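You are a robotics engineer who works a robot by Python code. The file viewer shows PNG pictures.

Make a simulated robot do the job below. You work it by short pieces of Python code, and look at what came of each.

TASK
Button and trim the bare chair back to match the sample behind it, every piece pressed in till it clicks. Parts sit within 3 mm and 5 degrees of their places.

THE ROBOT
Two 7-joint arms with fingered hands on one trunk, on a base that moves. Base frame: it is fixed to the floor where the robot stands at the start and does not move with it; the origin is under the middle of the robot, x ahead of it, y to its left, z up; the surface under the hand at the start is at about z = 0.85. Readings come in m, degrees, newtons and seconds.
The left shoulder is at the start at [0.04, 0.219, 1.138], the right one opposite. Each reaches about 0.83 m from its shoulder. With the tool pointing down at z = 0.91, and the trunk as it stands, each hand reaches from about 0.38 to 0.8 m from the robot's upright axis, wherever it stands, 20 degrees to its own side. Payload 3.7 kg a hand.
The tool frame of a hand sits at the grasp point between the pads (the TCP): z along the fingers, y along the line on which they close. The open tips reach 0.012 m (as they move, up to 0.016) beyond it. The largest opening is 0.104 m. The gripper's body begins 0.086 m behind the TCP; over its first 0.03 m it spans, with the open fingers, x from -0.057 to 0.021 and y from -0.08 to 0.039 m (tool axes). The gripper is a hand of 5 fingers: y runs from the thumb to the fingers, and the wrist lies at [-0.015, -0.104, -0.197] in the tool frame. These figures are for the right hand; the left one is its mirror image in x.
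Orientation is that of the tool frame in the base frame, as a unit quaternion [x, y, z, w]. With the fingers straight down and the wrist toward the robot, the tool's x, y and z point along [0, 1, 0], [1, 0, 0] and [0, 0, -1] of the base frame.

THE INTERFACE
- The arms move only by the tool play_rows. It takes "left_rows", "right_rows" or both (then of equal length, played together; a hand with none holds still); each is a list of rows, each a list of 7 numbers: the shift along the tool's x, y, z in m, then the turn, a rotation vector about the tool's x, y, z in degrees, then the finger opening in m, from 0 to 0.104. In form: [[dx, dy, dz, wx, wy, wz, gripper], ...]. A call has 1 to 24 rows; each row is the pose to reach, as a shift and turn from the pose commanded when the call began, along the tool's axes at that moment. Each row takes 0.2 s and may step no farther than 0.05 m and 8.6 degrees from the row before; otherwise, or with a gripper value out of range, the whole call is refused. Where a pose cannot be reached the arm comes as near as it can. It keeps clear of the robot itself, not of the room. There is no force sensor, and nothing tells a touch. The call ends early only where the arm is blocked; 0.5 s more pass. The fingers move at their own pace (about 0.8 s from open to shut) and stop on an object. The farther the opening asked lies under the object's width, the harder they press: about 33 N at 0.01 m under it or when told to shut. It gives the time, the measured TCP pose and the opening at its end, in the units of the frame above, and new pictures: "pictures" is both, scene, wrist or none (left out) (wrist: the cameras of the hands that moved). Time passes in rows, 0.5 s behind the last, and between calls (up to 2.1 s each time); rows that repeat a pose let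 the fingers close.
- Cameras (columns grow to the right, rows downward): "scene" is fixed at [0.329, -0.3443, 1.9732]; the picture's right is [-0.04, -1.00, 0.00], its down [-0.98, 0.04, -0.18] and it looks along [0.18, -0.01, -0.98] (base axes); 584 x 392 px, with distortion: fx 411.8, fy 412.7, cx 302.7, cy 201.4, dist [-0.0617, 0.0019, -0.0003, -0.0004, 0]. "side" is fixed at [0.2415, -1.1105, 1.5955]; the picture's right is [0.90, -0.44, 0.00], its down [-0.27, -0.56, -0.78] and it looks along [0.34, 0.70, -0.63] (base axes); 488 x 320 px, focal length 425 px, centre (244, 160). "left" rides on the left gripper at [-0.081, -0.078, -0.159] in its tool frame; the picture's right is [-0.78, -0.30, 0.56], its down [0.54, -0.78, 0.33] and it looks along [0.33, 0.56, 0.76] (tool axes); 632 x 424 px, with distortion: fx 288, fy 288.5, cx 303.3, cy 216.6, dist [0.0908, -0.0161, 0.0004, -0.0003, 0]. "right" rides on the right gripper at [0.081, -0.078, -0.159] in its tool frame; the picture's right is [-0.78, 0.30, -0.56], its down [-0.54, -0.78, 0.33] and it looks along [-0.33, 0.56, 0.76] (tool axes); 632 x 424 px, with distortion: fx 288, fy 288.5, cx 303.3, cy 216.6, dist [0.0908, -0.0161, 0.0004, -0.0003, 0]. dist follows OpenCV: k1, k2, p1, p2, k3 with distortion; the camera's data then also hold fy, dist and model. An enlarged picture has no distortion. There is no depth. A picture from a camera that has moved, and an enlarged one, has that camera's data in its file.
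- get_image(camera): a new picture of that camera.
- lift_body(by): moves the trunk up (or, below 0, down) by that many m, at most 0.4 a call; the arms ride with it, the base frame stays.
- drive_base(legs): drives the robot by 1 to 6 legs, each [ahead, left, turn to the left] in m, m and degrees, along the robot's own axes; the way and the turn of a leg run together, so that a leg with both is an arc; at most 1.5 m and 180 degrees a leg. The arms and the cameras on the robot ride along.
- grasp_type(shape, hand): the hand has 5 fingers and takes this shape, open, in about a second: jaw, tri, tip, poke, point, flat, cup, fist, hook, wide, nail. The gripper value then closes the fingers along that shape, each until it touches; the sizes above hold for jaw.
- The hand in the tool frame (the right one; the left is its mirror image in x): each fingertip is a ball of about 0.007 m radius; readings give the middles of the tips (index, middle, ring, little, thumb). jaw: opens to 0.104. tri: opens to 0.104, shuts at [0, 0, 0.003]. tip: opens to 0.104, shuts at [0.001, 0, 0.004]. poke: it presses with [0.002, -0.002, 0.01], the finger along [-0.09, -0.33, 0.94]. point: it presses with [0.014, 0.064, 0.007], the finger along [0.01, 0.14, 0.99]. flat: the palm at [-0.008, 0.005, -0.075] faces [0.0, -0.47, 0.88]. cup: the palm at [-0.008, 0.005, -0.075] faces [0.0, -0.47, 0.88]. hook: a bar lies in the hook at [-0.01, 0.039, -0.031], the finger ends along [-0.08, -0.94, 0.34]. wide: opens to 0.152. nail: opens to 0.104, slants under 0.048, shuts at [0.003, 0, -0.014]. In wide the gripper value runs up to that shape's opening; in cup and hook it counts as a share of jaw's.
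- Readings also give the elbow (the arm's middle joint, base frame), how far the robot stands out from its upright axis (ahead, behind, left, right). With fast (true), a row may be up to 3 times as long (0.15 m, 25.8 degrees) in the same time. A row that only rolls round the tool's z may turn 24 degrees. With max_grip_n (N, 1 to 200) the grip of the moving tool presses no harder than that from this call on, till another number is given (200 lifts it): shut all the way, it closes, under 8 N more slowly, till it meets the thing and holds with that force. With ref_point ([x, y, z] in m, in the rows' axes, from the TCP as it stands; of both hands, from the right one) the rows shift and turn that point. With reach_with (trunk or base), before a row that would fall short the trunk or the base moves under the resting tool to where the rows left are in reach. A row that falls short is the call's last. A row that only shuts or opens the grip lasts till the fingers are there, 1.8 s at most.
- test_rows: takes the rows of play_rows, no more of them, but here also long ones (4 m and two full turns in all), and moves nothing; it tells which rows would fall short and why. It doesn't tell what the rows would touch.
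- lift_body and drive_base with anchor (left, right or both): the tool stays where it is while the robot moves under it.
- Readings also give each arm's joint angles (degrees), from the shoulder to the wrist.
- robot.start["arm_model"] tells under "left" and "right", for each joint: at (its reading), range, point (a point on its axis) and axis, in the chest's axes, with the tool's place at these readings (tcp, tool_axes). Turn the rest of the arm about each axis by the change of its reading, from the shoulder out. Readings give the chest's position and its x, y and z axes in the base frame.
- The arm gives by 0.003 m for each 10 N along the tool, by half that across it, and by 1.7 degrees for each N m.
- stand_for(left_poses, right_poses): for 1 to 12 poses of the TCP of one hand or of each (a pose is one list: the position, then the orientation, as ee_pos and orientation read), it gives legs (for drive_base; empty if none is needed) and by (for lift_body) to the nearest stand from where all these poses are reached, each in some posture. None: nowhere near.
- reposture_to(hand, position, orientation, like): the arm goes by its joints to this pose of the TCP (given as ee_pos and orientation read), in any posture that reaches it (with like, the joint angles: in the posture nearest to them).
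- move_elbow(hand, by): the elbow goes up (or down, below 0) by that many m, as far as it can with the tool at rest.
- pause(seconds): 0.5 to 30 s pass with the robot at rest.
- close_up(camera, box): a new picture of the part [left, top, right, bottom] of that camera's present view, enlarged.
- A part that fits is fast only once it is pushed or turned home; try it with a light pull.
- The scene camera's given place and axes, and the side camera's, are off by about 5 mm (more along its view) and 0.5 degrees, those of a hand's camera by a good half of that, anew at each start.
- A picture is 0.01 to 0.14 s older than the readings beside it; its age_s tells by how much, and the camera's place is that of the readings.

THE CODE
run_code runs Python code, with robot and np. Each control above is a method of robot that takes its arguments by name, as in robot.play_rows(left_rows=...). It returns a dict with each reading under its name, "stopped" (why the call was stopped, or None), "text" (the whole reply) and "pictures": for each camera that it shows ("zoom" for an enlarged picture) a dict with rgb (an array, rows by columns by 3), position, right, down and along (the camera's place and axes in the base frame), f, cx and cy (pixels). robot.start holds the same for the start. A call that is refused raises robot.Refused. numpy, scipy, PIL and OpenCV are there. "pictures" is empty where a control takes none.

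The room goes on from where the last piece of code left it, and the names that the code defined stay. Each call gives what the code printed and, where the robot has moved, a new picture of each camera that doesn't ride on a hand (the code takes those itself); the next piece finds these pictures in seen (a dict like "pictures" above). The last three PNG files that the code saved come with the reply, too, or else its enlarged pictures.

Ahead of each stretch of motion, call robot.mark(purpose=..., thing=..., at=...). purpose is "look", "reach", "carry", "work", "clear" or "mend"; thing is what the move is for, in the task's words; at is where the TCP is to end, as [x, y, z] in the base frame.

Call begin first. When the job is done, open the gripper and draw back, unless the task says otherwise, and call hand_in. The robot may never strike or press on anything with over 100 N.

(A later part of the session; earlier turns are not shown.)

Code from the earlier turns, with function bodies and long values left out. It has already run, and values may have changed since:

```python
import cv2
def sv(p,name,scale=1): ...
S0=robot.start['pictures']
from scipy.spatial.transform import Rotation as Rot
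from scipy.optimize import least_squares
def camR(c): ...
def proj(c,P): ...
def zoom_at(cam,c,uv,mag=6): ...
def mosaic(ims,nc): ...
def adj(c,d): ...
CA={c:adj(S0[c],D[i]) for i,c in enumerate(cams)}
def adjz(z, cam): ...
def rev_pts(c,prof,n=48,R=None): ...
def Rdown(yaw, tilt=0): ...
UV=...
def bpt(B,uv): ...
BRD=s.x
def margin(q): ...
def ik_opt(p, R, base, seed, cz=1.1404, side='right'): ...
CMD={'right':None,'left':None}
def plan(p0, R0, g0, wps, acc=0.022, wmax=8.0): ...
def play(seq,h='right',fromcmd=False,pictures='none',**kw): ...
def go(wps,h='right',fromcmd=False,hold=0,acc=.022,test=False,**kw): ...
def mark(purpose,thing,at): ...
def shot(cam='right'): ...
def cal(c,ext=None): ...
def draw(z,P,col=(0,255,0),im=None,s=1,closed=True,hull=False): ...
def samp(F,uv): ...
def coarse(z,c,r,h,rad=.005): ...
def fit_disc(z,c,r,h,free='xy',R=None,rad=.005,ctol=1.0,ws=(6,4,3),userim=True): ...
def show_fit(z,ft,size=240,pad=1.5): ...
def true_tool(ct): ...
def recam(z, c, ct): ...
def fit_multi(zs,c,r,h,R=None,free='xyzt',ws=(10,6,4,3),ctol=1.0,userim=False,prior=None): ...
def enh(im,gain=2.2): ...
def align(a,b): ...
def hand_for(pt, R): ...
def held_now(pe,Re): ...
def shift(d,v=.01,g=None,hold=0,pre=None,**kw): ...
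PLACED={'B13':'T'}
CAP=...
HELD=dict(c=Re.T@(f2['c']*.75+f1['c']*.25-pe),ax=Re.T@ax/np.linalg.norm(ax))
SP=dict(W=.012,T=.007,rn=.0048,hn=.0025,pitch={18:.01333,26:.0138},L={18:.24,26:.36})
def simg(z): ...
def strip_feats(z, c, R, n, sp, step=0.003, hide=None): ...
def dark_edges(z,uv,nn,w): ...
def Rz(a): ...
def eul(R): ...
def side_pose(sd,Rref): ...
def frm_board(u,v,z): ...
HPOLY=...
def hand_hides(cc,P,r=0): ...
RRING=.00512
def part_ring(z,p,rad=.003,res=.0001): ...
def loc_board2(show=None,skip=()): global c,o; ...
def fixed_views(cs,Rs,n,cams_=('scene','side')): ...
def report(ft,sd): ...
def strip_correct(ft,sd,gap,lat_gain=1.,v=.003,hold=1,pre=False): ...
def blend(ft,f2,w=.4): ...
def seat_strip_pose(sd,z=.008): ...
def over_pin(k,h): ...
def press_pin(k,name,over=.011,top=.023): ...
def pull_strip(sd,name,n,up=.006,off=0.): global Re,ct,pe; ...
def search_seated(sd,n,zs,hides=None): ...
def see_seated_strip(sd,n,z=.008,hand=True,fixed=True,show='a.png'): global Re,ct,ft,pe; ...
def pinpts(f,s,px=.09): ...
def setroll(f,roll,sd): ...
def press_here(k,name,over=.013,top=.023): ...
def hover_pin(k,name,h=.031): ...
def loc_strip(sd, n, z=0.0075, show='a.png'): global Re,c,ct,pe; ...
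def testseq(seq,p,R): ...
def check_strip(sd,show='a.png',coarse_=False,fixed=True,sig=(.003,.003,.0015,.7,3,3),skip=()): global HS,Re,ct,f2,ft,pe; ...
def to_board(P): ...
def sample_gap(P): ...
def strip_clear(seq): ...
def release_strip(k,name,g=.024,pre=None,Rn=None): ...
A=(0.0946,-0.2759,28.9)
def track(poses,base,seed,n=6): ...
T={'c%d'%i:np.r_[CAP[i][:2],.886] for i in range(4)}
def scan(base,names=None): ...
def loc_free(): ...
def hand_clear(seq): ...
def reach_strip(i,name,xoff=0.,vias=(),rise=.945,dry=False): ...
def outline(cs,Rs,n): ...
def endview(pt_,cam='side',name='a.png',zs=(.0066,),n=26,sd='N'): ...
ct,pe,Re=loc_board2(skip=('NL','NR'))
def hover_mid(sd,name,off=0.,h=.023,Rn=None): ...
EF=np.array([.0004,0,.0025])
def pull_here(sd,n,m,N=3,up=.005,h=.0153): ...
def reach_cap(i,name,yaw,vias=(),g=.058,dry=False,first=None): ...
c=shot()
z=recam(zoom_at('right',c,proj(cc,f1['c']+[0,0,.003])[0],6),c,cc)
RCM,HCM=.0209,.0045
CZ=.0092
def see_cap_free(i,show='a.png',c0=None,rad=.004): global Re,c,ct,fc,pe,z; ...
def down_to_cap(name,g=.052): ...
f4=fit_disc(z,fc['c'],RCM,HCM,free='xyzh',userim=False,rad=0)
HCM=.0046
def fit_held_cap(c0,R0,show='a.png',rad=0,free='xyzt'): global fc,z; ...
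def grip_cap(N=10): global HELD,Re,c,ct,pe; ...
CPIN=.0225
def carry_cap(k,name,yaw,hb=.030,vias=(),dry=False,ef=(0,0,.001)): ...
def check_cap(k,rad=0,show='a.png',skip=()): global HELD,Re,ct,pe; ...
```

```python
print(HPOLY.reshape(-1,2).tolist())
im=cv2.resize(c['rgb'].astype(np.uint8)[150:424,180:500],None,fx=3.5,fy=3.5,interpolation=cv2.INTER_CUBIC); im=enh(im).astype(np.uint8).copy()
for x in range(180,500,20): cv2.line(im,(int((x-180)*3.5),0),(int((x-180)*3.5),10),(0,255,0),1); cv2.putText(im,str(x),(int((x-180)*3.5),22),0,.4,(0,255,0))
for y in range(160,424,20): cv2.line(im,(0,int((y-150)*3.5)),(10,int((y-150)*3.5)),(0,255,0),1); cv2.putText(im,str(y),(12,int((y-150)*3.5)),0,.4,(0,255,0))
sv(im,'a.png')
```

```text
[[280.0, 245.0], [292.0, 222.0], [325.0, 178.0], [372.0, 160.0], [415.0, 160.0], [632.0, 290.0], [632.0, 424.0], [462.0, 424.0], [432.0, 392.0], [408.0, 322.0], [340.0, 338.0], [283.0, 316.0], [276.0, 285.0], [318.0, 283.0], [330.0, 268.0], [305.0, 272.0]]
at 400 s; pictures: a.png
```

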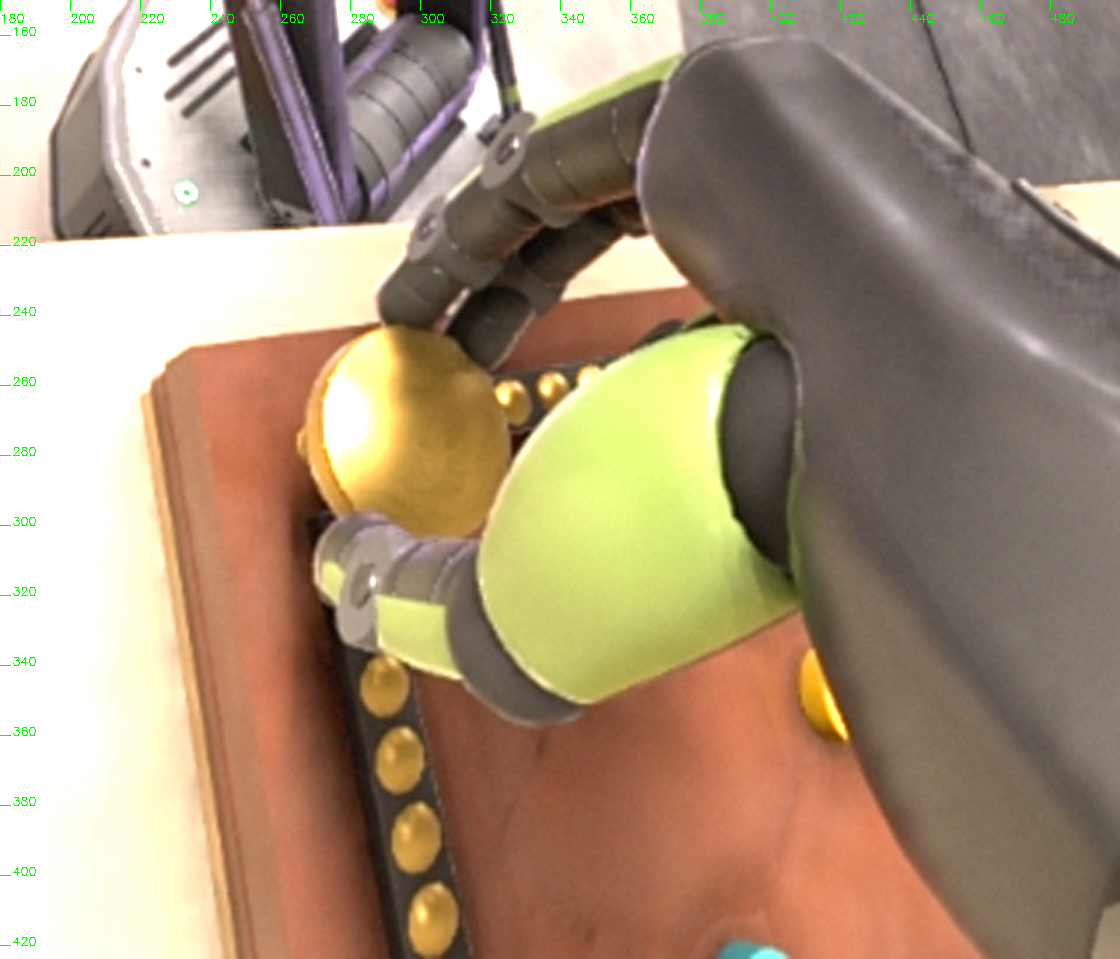

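```python
PA=np.array([(266,272),(272,254),(286,242),(287,232),(300,210),(325,180),(372,160),(380,225),(345,232),(330,248),(322,258),(327,280),(318,305),(272,298)],np.float32)
PB=np.array([(268,312),(278,296),(318,302),(325,280),(340,260),(365,248),(385,238),(362,205),(372,160),(415,160),(632,290),(632,424),(462,424),(432,392),(408,324),(345,358),(322,356),(306,346),(276,334)],np.float32)
def hider2(cfull,polys,m=2,discs=()):
    def h(P):
        uv=proj(cfull,P); out=np.array([any(cv2.pointPolygonTest(q,(float(a),float(b)),True)>-m for q in polys) for a,b in uv])
        for cc_ in discs:
            d=P-cfull['position']; 
            for zz in (0,.006):
                t=(cc_[2]+zz-cfull['position'][2])/d[:,2]; out|=np.linalg.norm((cfull['position']+d*t[:,None]-cc_)[:,:2],axis=1)<.023
        return out
    return h
SOFF={'L':(0,.0001,-.0004),'R':(0,-.0002,.0004),'F':(0,-.0004,.0002),'N':(0,-.0001,.0002)}
def seated(sd):
    m,Rt,_=side_pose(sd,np.eye(3) if sd in 'LR' else Rz(-90)); a,y0,y1=SOFF[sd]; px=.09 if sd in 'LR' else .12
    return m+Rt@[a,(y0+y1)/2,.0067],Rt@Rz(np.degrees((y1-y0)/2/px)),18 if sd in 'LR' else 26
CAPS_ON=[]
def loc_board3(polys=None,show='c.png',extra=(),rng=.005):
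    global c,ct,pe,Re
    polys=[PA,PB] if polys is None else polys
    c=shot(); cc=adj(cal(c),np.array([0,.001,.002,0,0,0])); hd=hider2(cc,polys,3,[bpt(BRD,UV[k])+[0,0,.010] for k in CAPS_ON]+list(extra)); S=[seated(s) for s in 'LRFN']; zs=[]
    for cs,Rs,n in S:
        L=SP['L'][n]
        for x in np.arange(-L/2+.005,L/2,.01):
            P=cs+Rs@[x,0,0]; q=(P-cc['position'])@camR(cc)
            if q[2]<.05 or np.linalg.norm(q)>.40 or np.hypot(q[0],q[1])/q[2]>1.25: continue
            uv=proj(cc,P)[0]
            if not(5<uv[0]<627 and 5<uv[1]<419) or hd(P[None])[0]: continue
            if any(((25<proj(z,P)[0])&(proj(z,P)[0]<np.array(z['rgb'].shape[1::-1])-25)).all() for z in zs): continue
            zs.append(recam(zoom_at('right',c,uv,4.5),c,cc))
    def feats(za,cs,Rs,n,j):
        P,K,uv,nn=strip_feats(za,cs,Rs,n,SP,hide=hd)
        if len(P)<3: return None
        Pw=cs+P@Rs.T; keep=np.linalg.norm(Pw-cc['position'],axis=1)<.42
        for z in zs[:j]:
            u=proj(z,Pw); keep&=~((u>8)&(u<np.array(z['rgb'].shape[1::-1])-8)).all(1)
        return (Pw[keep],K[keep],uv[keep],nn[keep]) if keep.sum()>2 else None
    fe=[(z,f[0],f[3]) for j,z in enumerate(zs) for s in S for f in [feats(z,*s,j)] if f]; best=(-1e9,); d=np.zeros(6)
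    for dx in np.arange(-rng,rng+1e-4,.0005):
        for dy in np.arange(-rng,rng+1e-4,.0005):
            s_=0
            for z,Pw,nn in fe:
                uv=proj(z,Pw-[dx,dy,0]); s_+=np.clip(samp(simg(z),(uv+3*nn)[None])-samp(simg(z),(uv-3*nn)[None]),-.8,.8).sum()
            if s_>best[0]: best=(s_,dx,dy)
    d[:2]=best[1:]
    for wm in (1.2,.8,.5,.4):
        dat=[]
        for j,z in enumerate(zs):
            za=adj(z,d); za['S']=simg(z)
            for s in S:
                f=feats(za,*s,j)
                if f is None: continue
                Pw,K,uv,nn=f; sc=z['f']/np.median((Pw-z['position'])@np.array(z['along'])); E,ok=dark_edges(za,uv,nn,max(2.,wm*1e-3*sc)); dat.append((z,Pw[ok],E[ok],nn[ok]))
        def f(d): return np.concatenate([((proj(adj(z,d),Pw)-E)*nn).sum(1) for z,Pw,E,nn in dat if len(Pw)]+[4*d/np.r_[[.0015]*3,[np.radians(.15)]*3]])
        def loss(q):
            a=np.vstack([np.log1p(q),1/(1+q),-1/(1+q)**2]); a[0,-6:]=q[-6:]; a[1,-6:]=1; a[2,-6:]=0; return a
        s=least_squares(f,d,loss=loss,x_scale=np.r_[[1e-4]*3,[1e-3]*3]); d=s.x
    e=s.fun[:-6]; ct=adj(cc,d); pe,Re=true_tool(ct)
    print('strip pts',len(e),'inl %.2f'%(np.abs(e)<1.5).mean(),'camcorr',(d[:3]*1000).round(1),np.degrees(d[3:]).round(2),'err',((pe-CMD['right'][0])*1000).round(2))
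    if show:
        ims=[]; i=0
        for z in zs:
            im=enh(z['rgb']).astype(np.uint8).copy()
            for z2,Pw,E,nn in dat:
                if z2 is z:
                    for u,b in zip(E,e[i:i+len(Pw)]): cv2.circle(im,(int(round(u[0])),int(round(u[1]))),2,(0,255,0) if abs(b)<1.5 else (255,0,255),-1)
                    i+=len(Pw)
            ims.append(cv2.resize(im,(400,267)))
        sv(mosaic(ims,3),show)
    return ct,pe,Re
pe_old=pe.copy(); loc_board3(); print((pe-pe_old)*1000)
z=recam(zoom_at('right',c,proj(ct,bpt(BRD,UV['CNR']))[0],6),c,ct); im=enh(z['rgb']).astype(np.uint8)
im=draw(z,rev_pts(bpt(BRD,UV['CNR']),[(RRING,0)]),(0,255,0),im.copy()); sv(np.hstack([enh(z['rgb']).astype(np.uint8)[110:310,220:420],im[110:310,220:420]]),'a.png',2.6)
```

```text
strip pts 61 inl 0.85 camcorr [1.8 0.6 0.3] [ 0.02 -0.06 -0.04] err [4.25 1.09 1.3 ]
[0.34833801 0.16150933 0.02569917]
at 400 s; pictures: c.png, a.png
```

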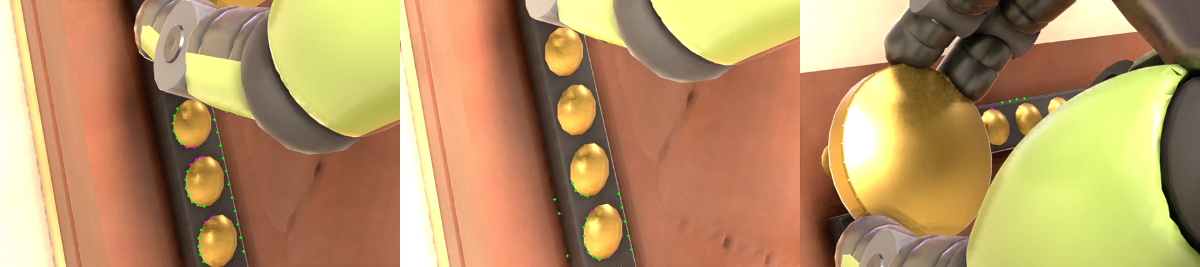

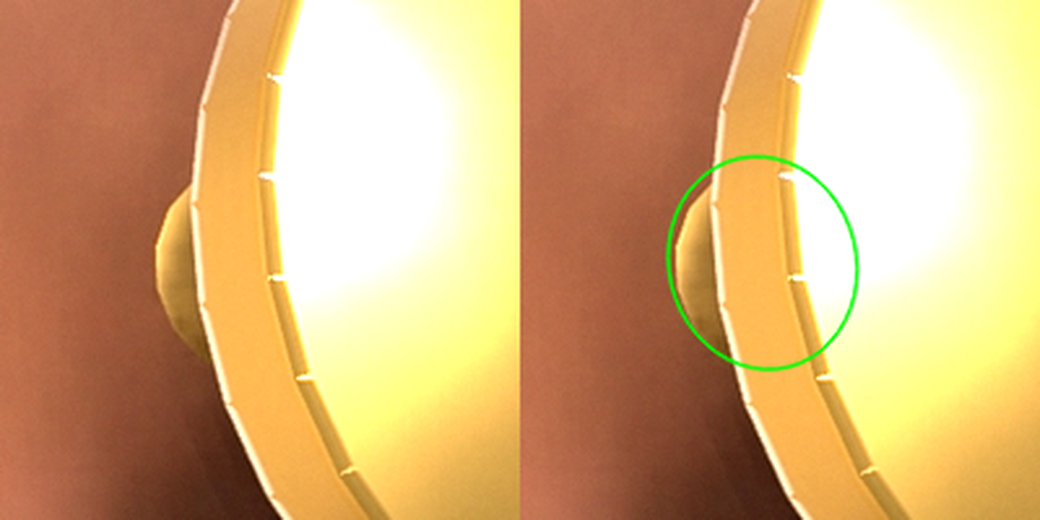

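```python
def scene_cap(cpos,Rb=np.eye(3),cams=('scene',),name='b.png'):
    ims=[]
    for cam in cams:
        z=adjz(zoom_at(cam,S0[cam],proj(CA[cam],cpos)[0]),cam); im=cv2.resize(enh(z['rgb']).astype(np.uint8),None,fx=3,fy=3,interpolation=cv2.INTER_CUBIC); im2=im.copy()
        for u in proj(z,rev_pts(cpos,[(RCM,0),(RCM-.0003,.0055)],R=Rb)): cv2.circle(im2,tuple(np.round((u+.5)*3-.5).astype(int).tolist()),1,(0,255,0),-1)
        u=((proj(z,cpos)[0]+.5)*3).astype(int); r=int(z['f']/np.linalg.norm(cpos-z['position'])*.04*3)
        ims+=[cv2.resize(i[max(0,u[1]-r):u[1]+r,max(0,u[0]-r):u[0]+r],(520,520)) for i in (im,im2)]
    sv(mosaic(ims,2),name)
BIAS=np.array([-.00035,-.00016,0]); pe=pe+BIAS
hb,Rb=held_now(pe,Re); scene_cap(hb,Rb)
```

```text
at 400 s; pictures: b.png
```

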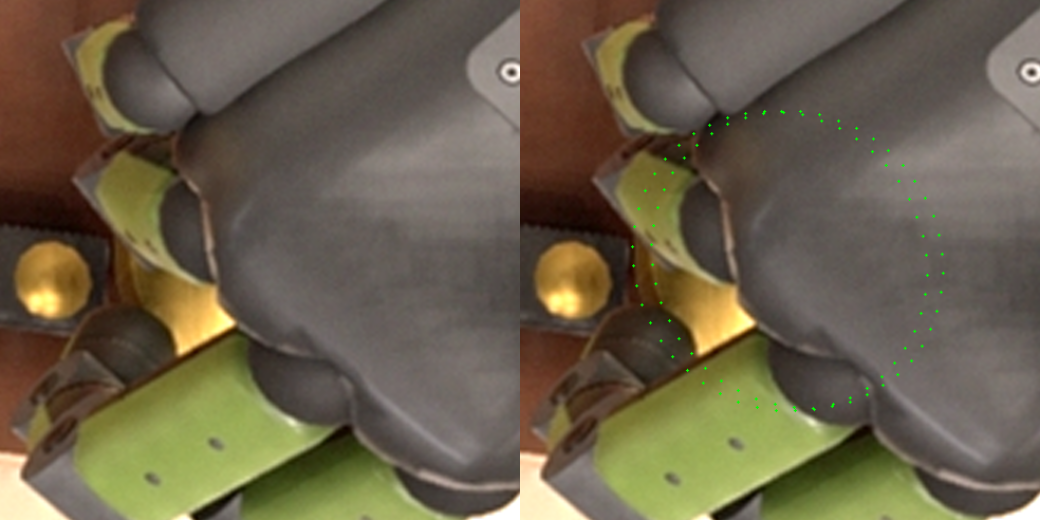

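```python
def cap_correct(k,gap,hold=2,upright=1.,v=.004):
    hb,Rb=held_now(pe,Re); ax=Rb[:,2]; tip=hb-ax*CPIN; h=bpt(BRD,UV[k])
    dR=Rot.from_rotvec(Rot.from_matrix(align(ax,np.array([0,0,1.]))).as_rotvec()*upright).as_matrix(); p,R=CMD['right']
    d=h+[0,0,gap]-tip+(dR@(pe-tip)-(pe-tip)); print('move',(d*1000).round(2))
    r=go([dict(p=p+d*[1,1,.5],R=dR@R,v=v,b=.001),dict(p=p+d,v=v)],fromcmd=True,hold=hold); print('t',r['time_s'])
def check_cap(k,rad=0,show='a.png',scene=True):
    global ct,pe,Re,HELD
    loc_board3(); ct=dict(ct); ct['position']=ct['position']+BIAS; pe=pe+BIAS; hb,Rb=held_now(pe,Re); f=fit_held_cap(hb,Rb,show=show,rad=rad)
    new=dict(c=Re.T@(f['c']-pe),ax=Re.T@f['R'][:,2]); print('moved in hand',((new['c']-HELD['c'])*1000).round(2),np.degrees(new['ax']-HELD['ax'])[:2].round(2)); HELD=new
    h=bpt(BRD,UV[k]); tip=f['c']-f['R'][:,2]*CPIN; print('disc-hole',((f['c']-h)*1000).round(2),'tip-hole',((tip-h)*1000).round(2),'tcp z',round((pe[2]-h[2])*1000,1))
    if scene: scene_cap(f['c'],f['R'],cams=('scene',) if scene is True else scene)
    return tip-h
cap_correct('CNR',.002)
check_cap('CNR')
```

```text
move [-4.27 -0.8  -6.07]
t 402.2
strip pts 56 inl 0.80 camcorr [ 1.  -0.9 -0. ] [-0.03 -0.03 -0.03] err [2.97 1.2  2.8 ]
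held cap q 0.61 rms 0.48 in tool [-2.23 -0.26  9.06] axis in tool [ 2.44 -1.05] tilt world [-0.35 -0.03]
moved in hand [ 0.09 -0.12 -0.24] [-0.17  0.02]
disc-hole [-1.19 -0.   26.26] tip-hole [-1.05  0.01  3.76] tcp z 35.4
at 402 s; pictures: scene, side, c.png, a.png, b.png
```

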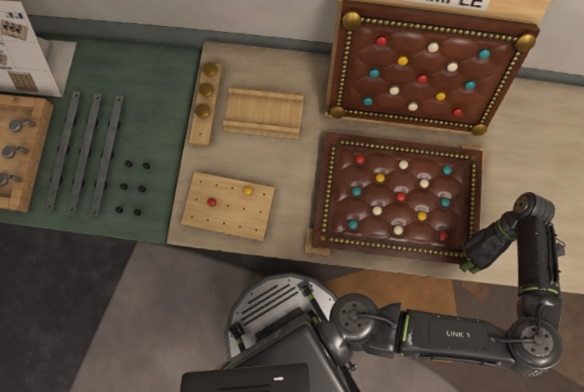

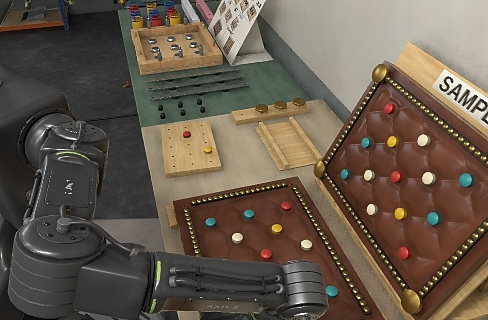

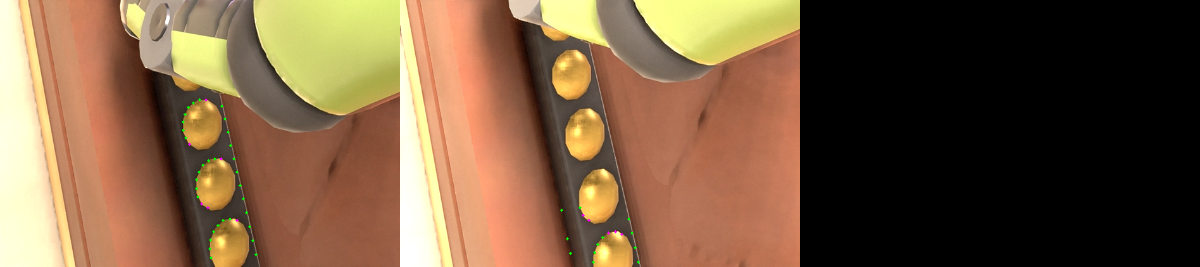

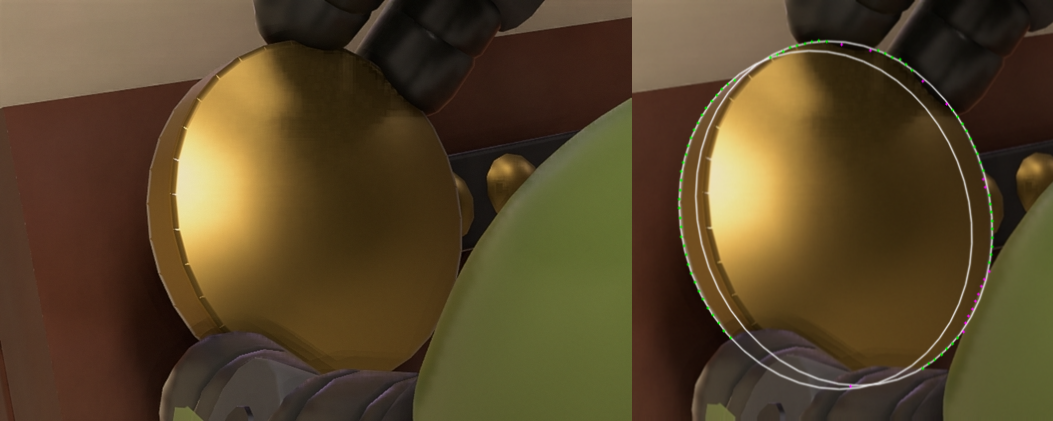

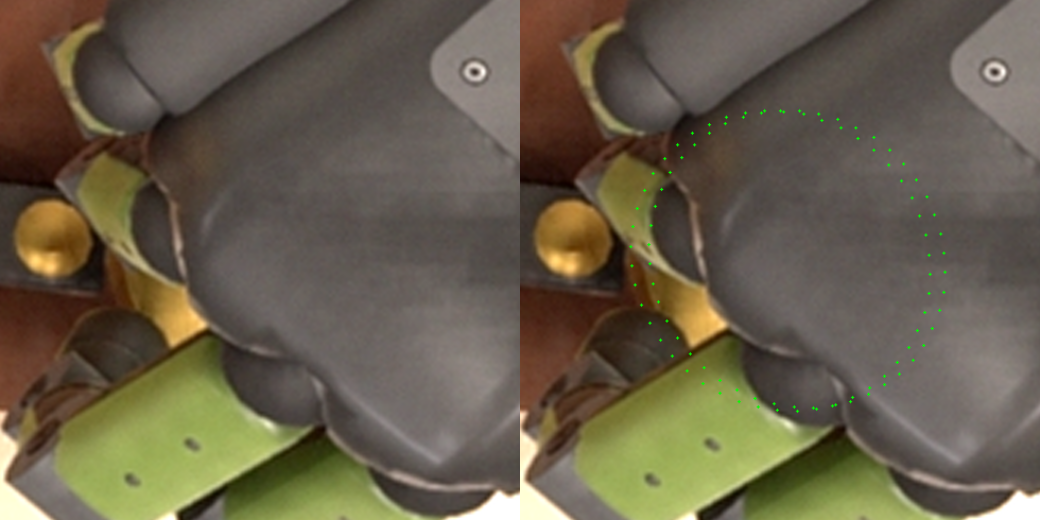

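```python
def feed_cap(k,name,lat,dz):
    p,R=CMD['right']; lat=np.r_[lat,0]; d=lat+[0,0,-dz]; mark('carry',name,pe+d)
    r=play(plan(p,R,0.,[dict(p=p+lat+[0,0,-.001],v=.002,b=.0005),dict(p=p+d,v=.0025)])+[(p+d,R,0.)],fromcmd=True); print('t',r['time_s'])
feed_cap('CNR','corner cap, near right',[.0008,-.0003],.0095)
check_cap('CNR')
```

```text
t 403.4
strip pts 50 inl 0.78 camcorr [ 1.1 -1.2 -0.4] [-0.05 -0.03 -0.03] err [1.82 0.77 0.59]
held cap q 0.62 rms 0.47 in tool [-2.62 -0.24  8.88] axis in tool [ 5.5  -0.87] tilt world [-2.77 -1.95]
moved in hand [-0.4   0.03 -0.19] [3.06 0.18]
disc-hole [-1.26 -0.45 14.73] tip-hole [-0.17  0.32 -7.73] tcp z 23.7
at 403 s; pictures: scene, side, c.png, a.png, b.png
```

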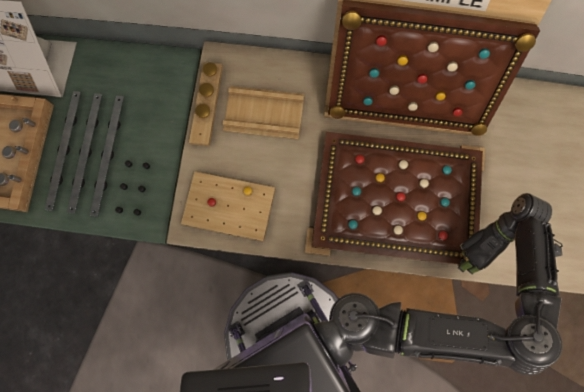

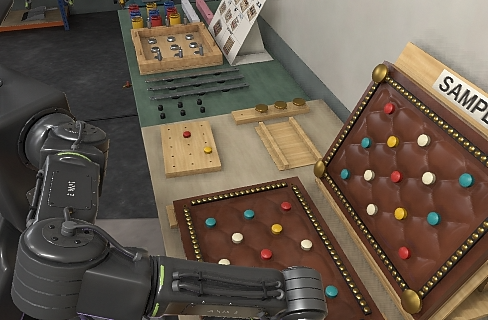

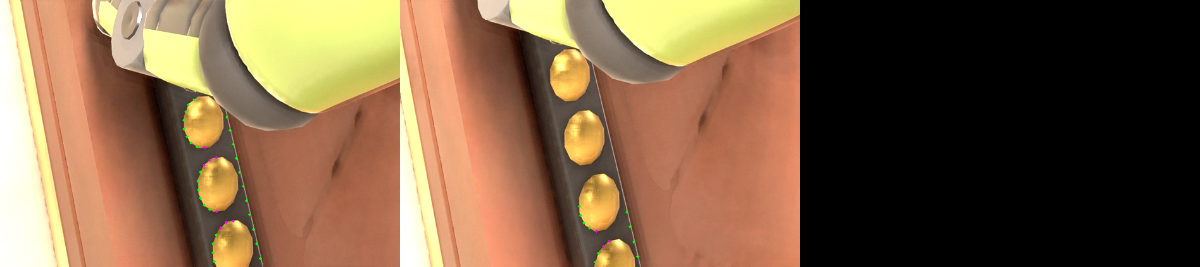

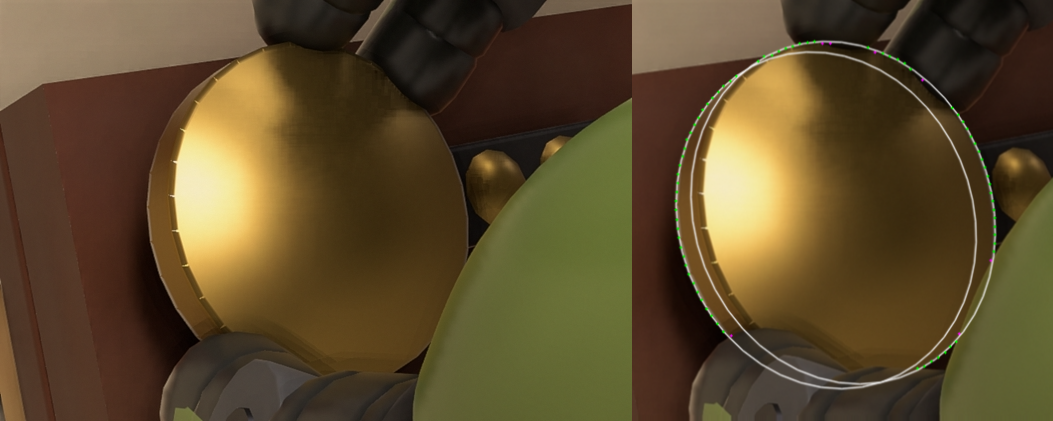

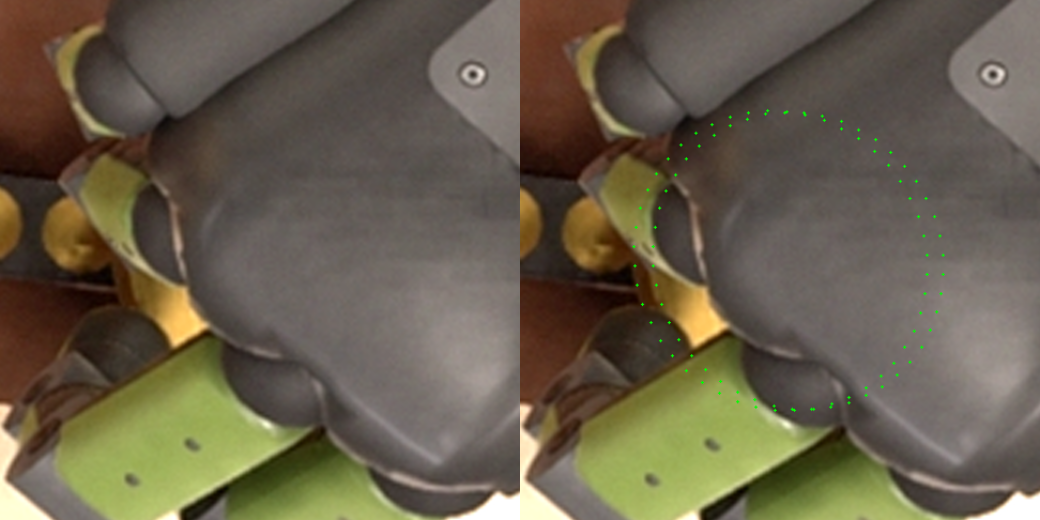

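```python
PC=np.array([(280,245),(292,222),(325,178),(372,160),(415,160),(632,290),(632,424),(462,424),(432,392),(408,322),(340,338),(283,316),(276,285),(272,262)],np.float32)
def see_cap(k,polys,z0=.0105,show='a.png',free='xyz'):
    global fc,z,ct,pe
    h=bpt(BRD,UV[k]); loc_board3(polys=polys,extra=[h+[0,0,.0105]]); ct=dict(ct); ct['position']=ct['position']+BIAS; pe=pe+BIAS
    z=recam(zoom_at('right',c,proj(ct,h+[0,0,z0+.003])[0],5.5),c,ct)
    fc=fit_multi([z],h+[0,0,z0],RCM,HCM,free=free,ws=(10,6,4,3,3))[0]
    d=fc['c']-z['position']; t=((h-z['position'])[:2]@d[:2])/(d[:2]@d[:2]); p=z['position']+d*t
    print('cap q %.2f rms %.2f'%(fc['q'],fc['rms']),'disc-hole',((fc['c']-h)*1000).round(2),'on axis',((p-h)*1000).round(2),'tcp-hole',((pe-h)*1000).round(1))
    if show: sv(np.hstack([z['rgb'].astype(np.uint8),show_fit(z,fc,z['rgb'].shape[0],1.25)]),show)
def release_cap(k,name,yaw):
    global EF
    p,R=CMD['right']; EF=pe-p; Rn=Rdown(yaw); h=bpt(BRD,UV[k]); at=lambda zz: h+[0,0,zz]-EF-Rn@np.array([0,.0005,0])
    mark('work',name+': press home',h+[0,0,.038])
    seq=[(p,R,.054)]*2+plan(p,R,.054,[dict(p=at(.043),R=Rn,g=.045,v=.012)])+[(at(.044),Rn,.02),(at(.043),Rn,0.),(at(.041),Rn,0.),(at(.039),Rn,0.),(at(.039),Rn,0.)]
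    r=play(seq,fromcmd=True,max_grip_n=15); print('t',r['time_s'],r['right_fingertips'])
release_cap('CNR','corner cap, near right',133)
see_cap('CNR',[PC],z0=.011)
```

```text
t 408.1 [[0.0077, 0.0028, 0.004], [-0.0101, 0.0019, 0.0033], [-0.025, -0.007, -0.0615], [-0.0359, -0.0082, -0.0666], [0.0007, -0.0038, 0.0018]]
strip pts 93 inl 0.85 camcorr [ 1.3 -1.5  0. ] [-0.05 -0.04 -0.05] err [1.14 0.7  1.7 ]
cap q 0.59 rms 0.59 disc-hole [-0.02 -0.55 13.02] on axis [ 1.000e-02 -0.000e+00  1.211e+01] tcp-hole [-0.3 -0.4 40.1]
at 408 s; pictures: scene, side, c.png, a.png
```

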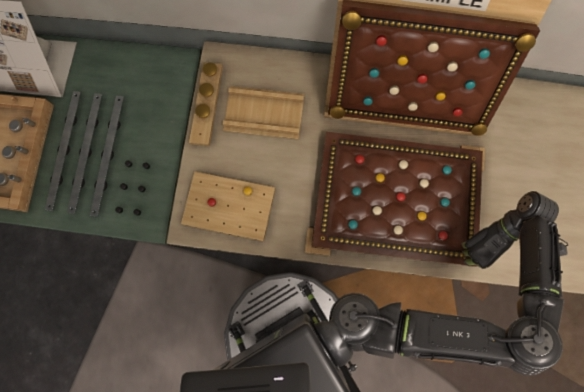

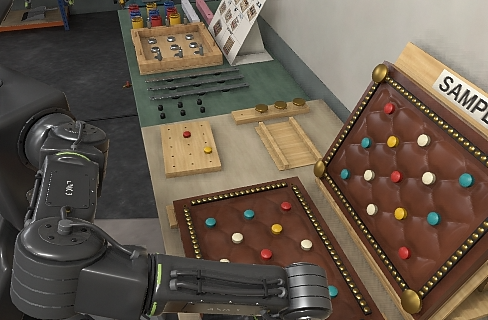

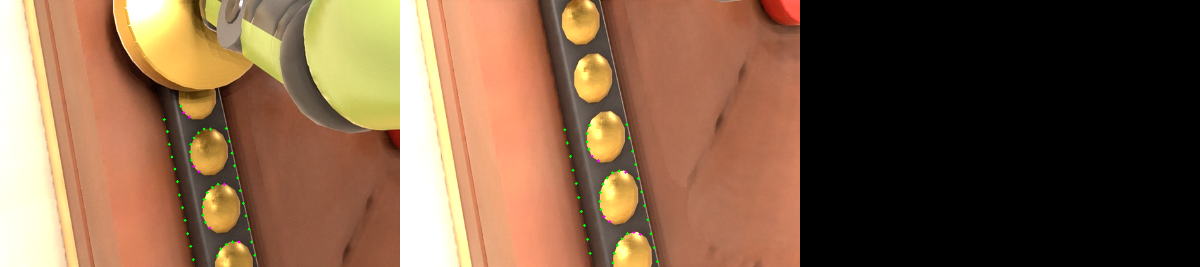

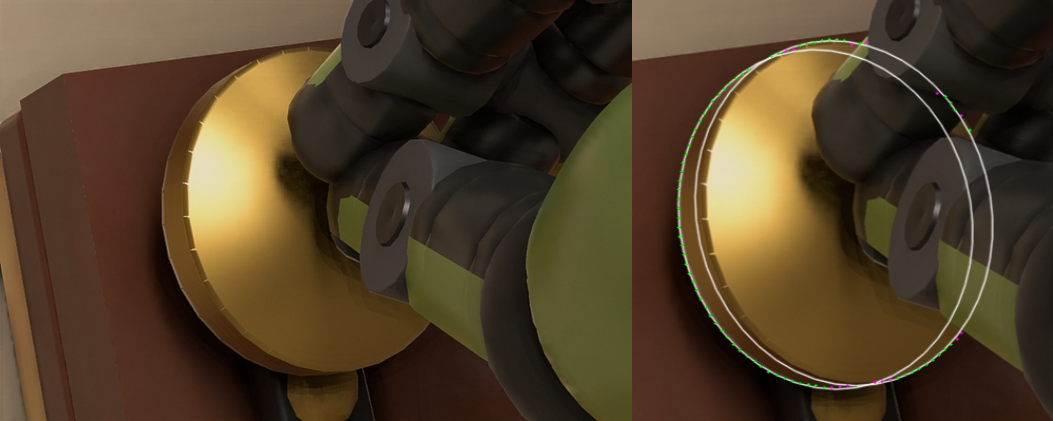

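```python
def press_cap(k,name,top=.033,over=.012):
    p,R=CMD['right']; h=bpt(BRD,UV[k]); e=h-Re@np.array([0,.0005,0])-pe; e[2]=0; hh=pe[2]-h[2]
    mark('work',name+': press home',h+[0,0,top])
    r=go([dict(p=p+e+[0,0,top+.002-hh],v=.005,b=.001),dict(p=p+e+[0,0,top-over-hh],v=.004)],fromcmd=True,hold=2); print('pressed',r['time_s'],r['right_fingertips'])
press_cap('CNR','corner cap, near right')
see_cap('CNR',[PC],z0=.011)
```

```text
pressed 409.7 [[0.0078, 0.0018, 0.0033], [-0.0099, 0.0006, 0.0034], [-0.0253, -0.0035, -0.0652], [-0.0369, -0.0059, -0.0705], [-0.0014, -0.0033, 0.002]]
strip pts 92 inl 0.82 camcorr [ 1.5 -1.2  0.3] [-0.04 -0.05 -0.05] err [ 0.08  1.14 15.55]
cap q 0.61 rms 0.60 disc-hole [ 0.09 -0.42 10.84] on axis [ 1.200e-01 -1.000e-02  1.016e+01] tcp-hole [-0.7  0.1 34.8]
at 410 s; pictures: scene, side, c.png, a.png
```

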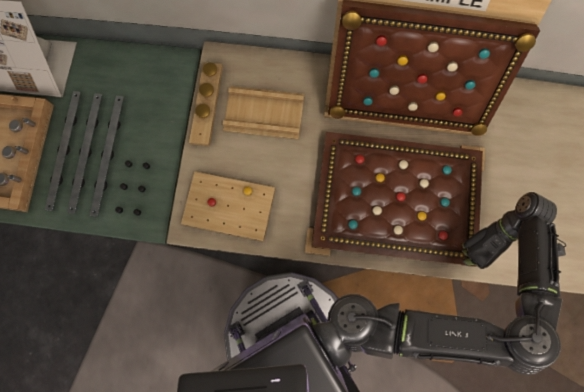

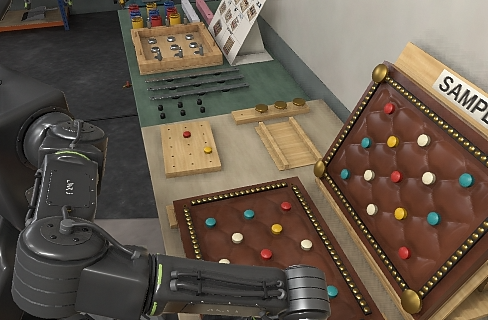

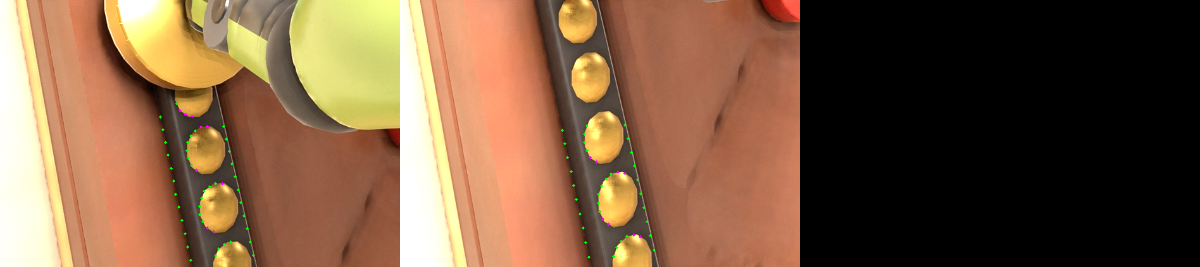

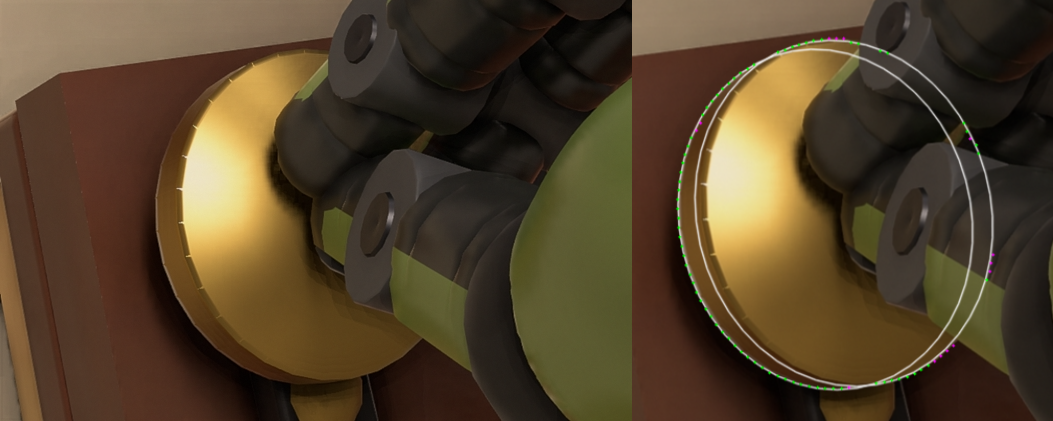

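```python
def pull_cap(k,name,N=3.5,hg=.0212,up=.0045):
    p,R=CMD['right']; h=bpt(BRD,UV[k]); e=h-Re@np.array([-.0005,.0002,0])-pe; xy=(p+e)[:2]; at=lambda zz: np.r_[xy,h[2]+zz-EF[2]]
    mark('work',name+': light pull',h+[0,0,hg])
    seq=[(at(.032),R,0.),(at(.040),R,.004),(at(.041),R,.03),(at(.040),R,.053)]+plan(at(.040),R,.053,[dict(p=at(hg+.003),v=.008,b=.001),dict(p=at(hg),g=.049,v=.003)])
    r=play(seq,fromcmd=True); p,R=CMD['right']
    r=play([(p,R,0.)]*3,fromcmd=True,max_grip_n=N); print('gripped',r['time_s'],[r['right_fingertips'][i] for i in (0,1,4)])
    see_cap(k,[PA,PB],z0=.0105,show=None)
    r=shift([0,0,up],v=.002,hold=1); print('pulled',r['time_s'],[r['right_fingertips'][i] for i in (0,1,4)])
    see_cap(k,[PA,PB],z0=.0105)
EF=np.array([.001,.0008,.0017])
pull_cap('CNR','corner cap, near right')
```

```text
gripped 413.1 [[0.0075, 0.0262, 0.0044], [-0.0089, 0.0246, 0.0039], [-0.0002, -0.0263, 0.0032]]
strip pts 45 inl 0.82 camcorr [ 0.3 -1.1 -0.7] [-0.05  0.   -0.02] err [0.2  0.35 1.61]
cap q 0.66 rms 0.73 disc-hole [-0.23 -2.31 14.32] on axis [-1.100e-01  1.000e-02  1.094e+01] tcp-hole [-0.1 -1.3 21.1]
pulled 414.1 [[0.0075, 0.0262, 0.0044], [-0.0089, 0.0246, 0.0039], [-0.0002, -0.0263, 0.0032]]
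strip pts 50 inl 0.84 camcorr [ 1.2 -0.7 -0.2] [-0.03 -0.03 -0.04] err [ 0.41  1.17 -0.12]
cap q 0.63 rms 0.74 disc-hole [-0.18 -1.52 13.14] on axis [-1.100e-01  1.000e-02  1.083e+01] tcp-hole [ 0.1 -0.5 23.9]
at 414 s; pictures: scene, side, c.png, a.png
```

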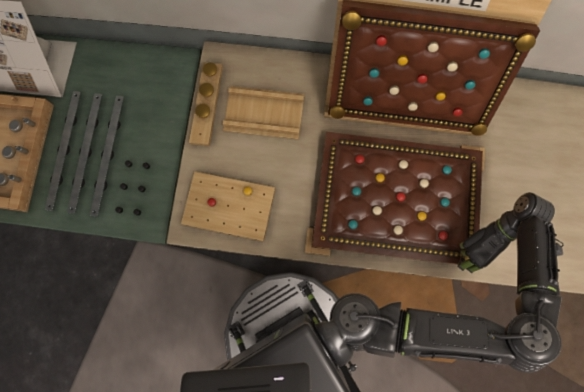

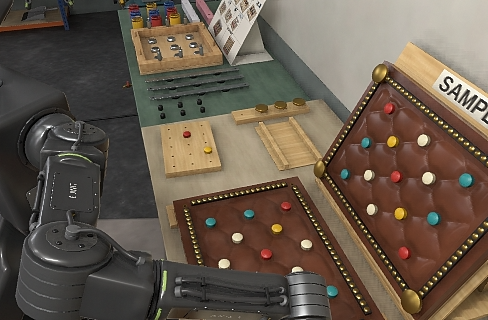

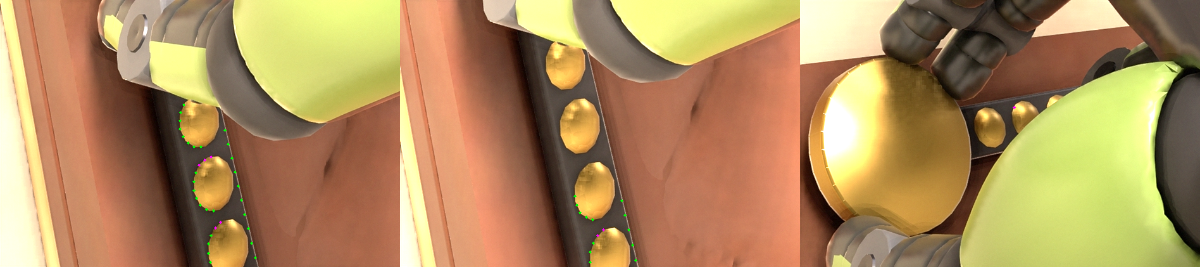

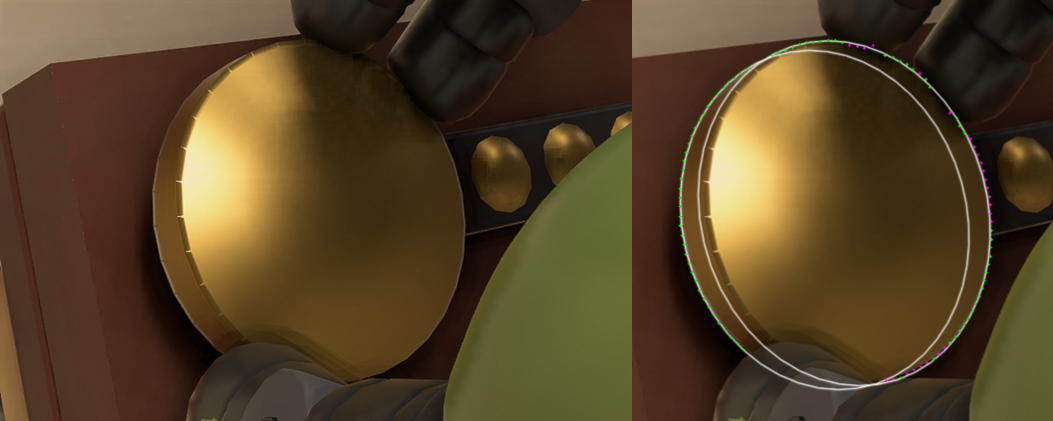

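```python
h=bpt(BRD,UV['CNR'])
for zz in (.0102,.0106):
    for fr in ('xyh','xyrh','xyzh'):
        f=fit_disc(z,h+[0,0,zz],RCM,.005,free=fr,userim=False,rad=0,ws=(6,4,3,3)); print(zz,fr,((f['c']-h)*1000).round(2),round(f['r']*1000,2),round(f['h']*1000,2),round(f['q'],2),round(f['rms'],2))
sv(np.hstack([enh(z['rgb']).astype(np.uint8),show_fit(z,f,z['rgb'].shape[0],1.25)]),'a.png',1.2)
yaws=list(range(-60,61,10))
def scan2(p,base,ys,y0,seed):
    q0_,_,_=ik_opt(p,Rdown(y0),base,seed); row={}
    for rng in ([y for y in ys if y>=y0],[y for y in ys if y<y0][::-1]):
        q=q0_.copy()
        for y in rng:
            q2,err,el=ik_opt(p,Rdown(y),base,q); row[y]=int(margin(q2)) if err<2 else -1
            if err<2: q=q2
    return [row[y] for y in ys]
print(yaws); print('CFR',scan2(T['CFR'],A,yaws,-10,[79,120,-90,97,82,-45,20])); print('c1',scan2(T['c1'],A,yaws,20,[79,23,-70,49,90,-63,-32]))
```

```text
0.0102 xyh [-0.23 -0.   10.2 ] 20.9 6.08 0.59 0.41
0.0102 xyrh [-0.23 -0.   10.2 ] 20.9 6.07 0.58 0.37
0.0102 xyzh [-2.300e-01 -1.000e-02  1.021e+01] 20.9 6.07 0.58 0.37
0.0106 xyh [-0.23 -0.21 10.6 ] 20.9 5.91 0.59 0.42
0.0106 xyrh [-0.24 -0.27 10.6 ] 20.85 6.06 0.59 0.41
0.0106 xyzh [-2.300e-01 -1.000e-02  1.022e+01] 20.9 6.07 0.59 0.41
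[-60, -50, -40, -30, -20, -10, 0, 10, 20, 30, 40, 50, 60]
CFR [31, 29, 27, 26, 26, 26, 27, 28, 31, 34, 37, 30, 23]
c1 [-1, -1, -1, -1, 7, 27, 33, 36, 39, 40, 41, 36, 28]
at 414 s; pictures: a.png
```

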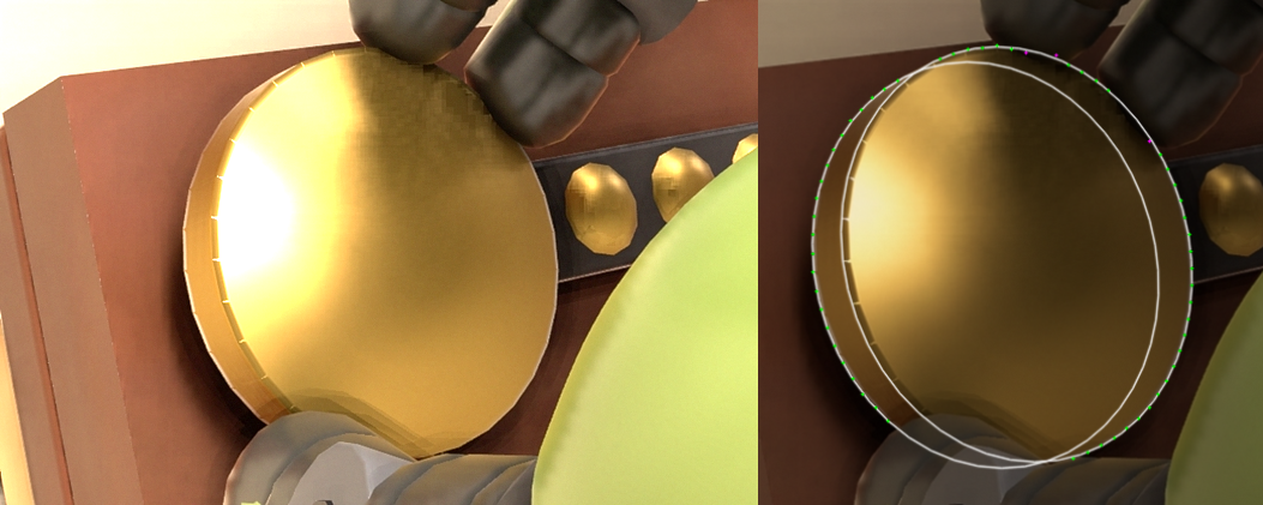

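```python
CAPS_ON.append('CNR'); PLACED['CNR']='C'; HCH,HCB=.0046,.00607
reach_cap(1,'corner cap, far right',38,first=dict(p=CMD['right'][0]+[0,0,.003],g=.054,v=.003,b=.0015))
HCM=HCH; see_cap_free(1)
sv(c['rgb'],'b.png',1.2)
```

```text
22 sample gap 135.0
t 419.7 [77.2, 19.9, -64.3, 49.2, 56.0, -62.1, 17.7] [[0.0084, 0.0362, 0.0037], [-0.0091, 0.035, 0.0038], [-0.0249, -0.0067, -0.0564], [-0.0355, -0.0088, -0.0614], [0.0005, -0.0365, 0.0033]]
cap [0.54 0.64 0.64] q 0.73 rms 0.50 in tool [-1.3   1.05 33.49] err [-1.15  1.1   1.63]
at 420 s; pictures: scene, side, a.png, b.png
```

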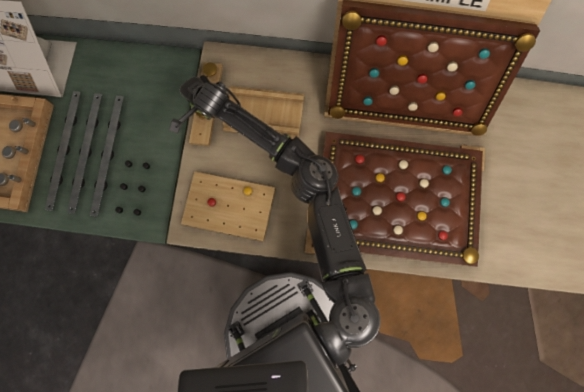

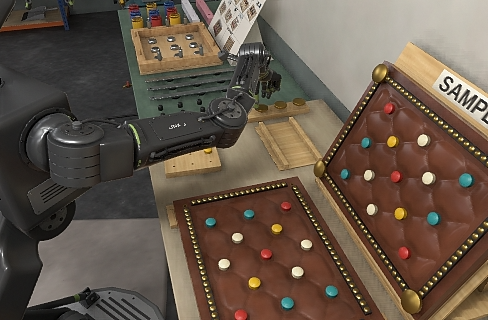

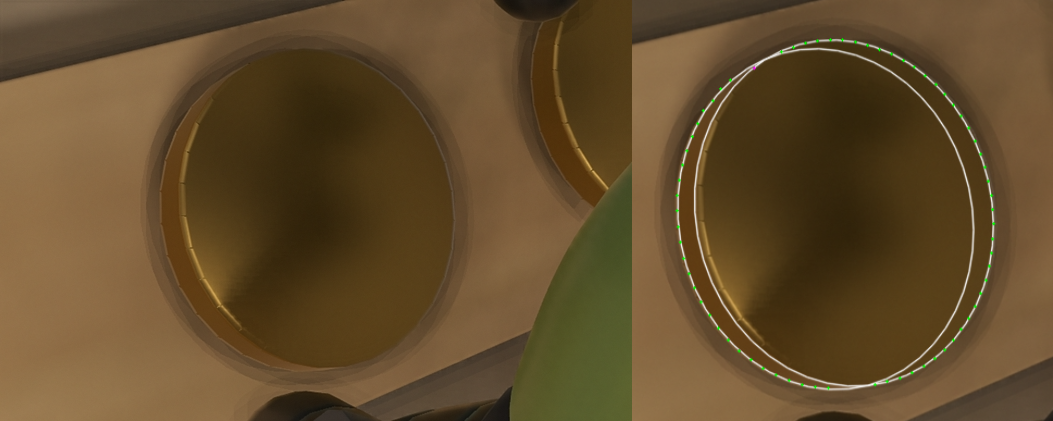

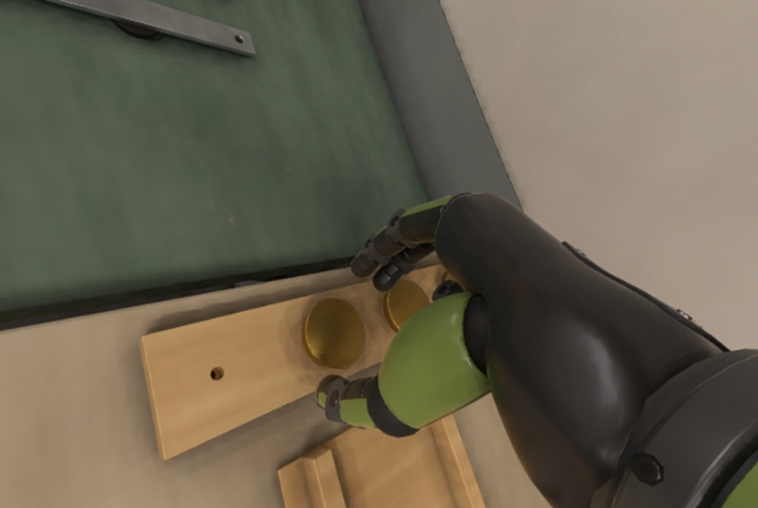

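```python
down_to_cap('corner cap, far right')
see_cap_free(1,show=None)
if abs((Re.T@(fc['c']-pe))[2]-.0092)<.0022:
    grip_cap()
    vias=[dict(p=frm_board(.08,.27,.962),v=.048,b=.08),dict(p=frm_board(.08,-.10,.962),R=Rdown(29),v=.048,b=.06)]
    carry_cap('CFR','corner cap, far right',27,vias=vias,dry=True)
```

```text
to go [  1.71  -0.82 -24.29]
421.1 [[0.0093, 0.0329, 0.0048], [-0.0088, 0.0336, 0.0039], [-0.0245, -0.0076, -0.0541], [-0.0365, -0.0088, -0.061], [-0.0004, -0.0326, 0.0031]]
cap [ 0.7   0.67 -0.16] q 0.68 rms 0.57 in tool [-1.08  0.52  9.59] err [-2.09  1.96  1.22]
closed 422.8 [[0.0092, 0.0249, 0.0038], [-0.0087, 0.0237, 0.0044], [-0.0243, -0.0074, -0.0622], [-0.0365, -0.0064, -0.0673], [-0.0005, -0.0259, 0.0031]]
held cap q 0.73 rms 0.50 in tool [-0.44  0.29  9.93] axis in tool [-0.28 -0.57] tilt world [-0.29 -0.94]
23 sample gap 27.0
at 423 s; pictures: scene, side, a.png
```

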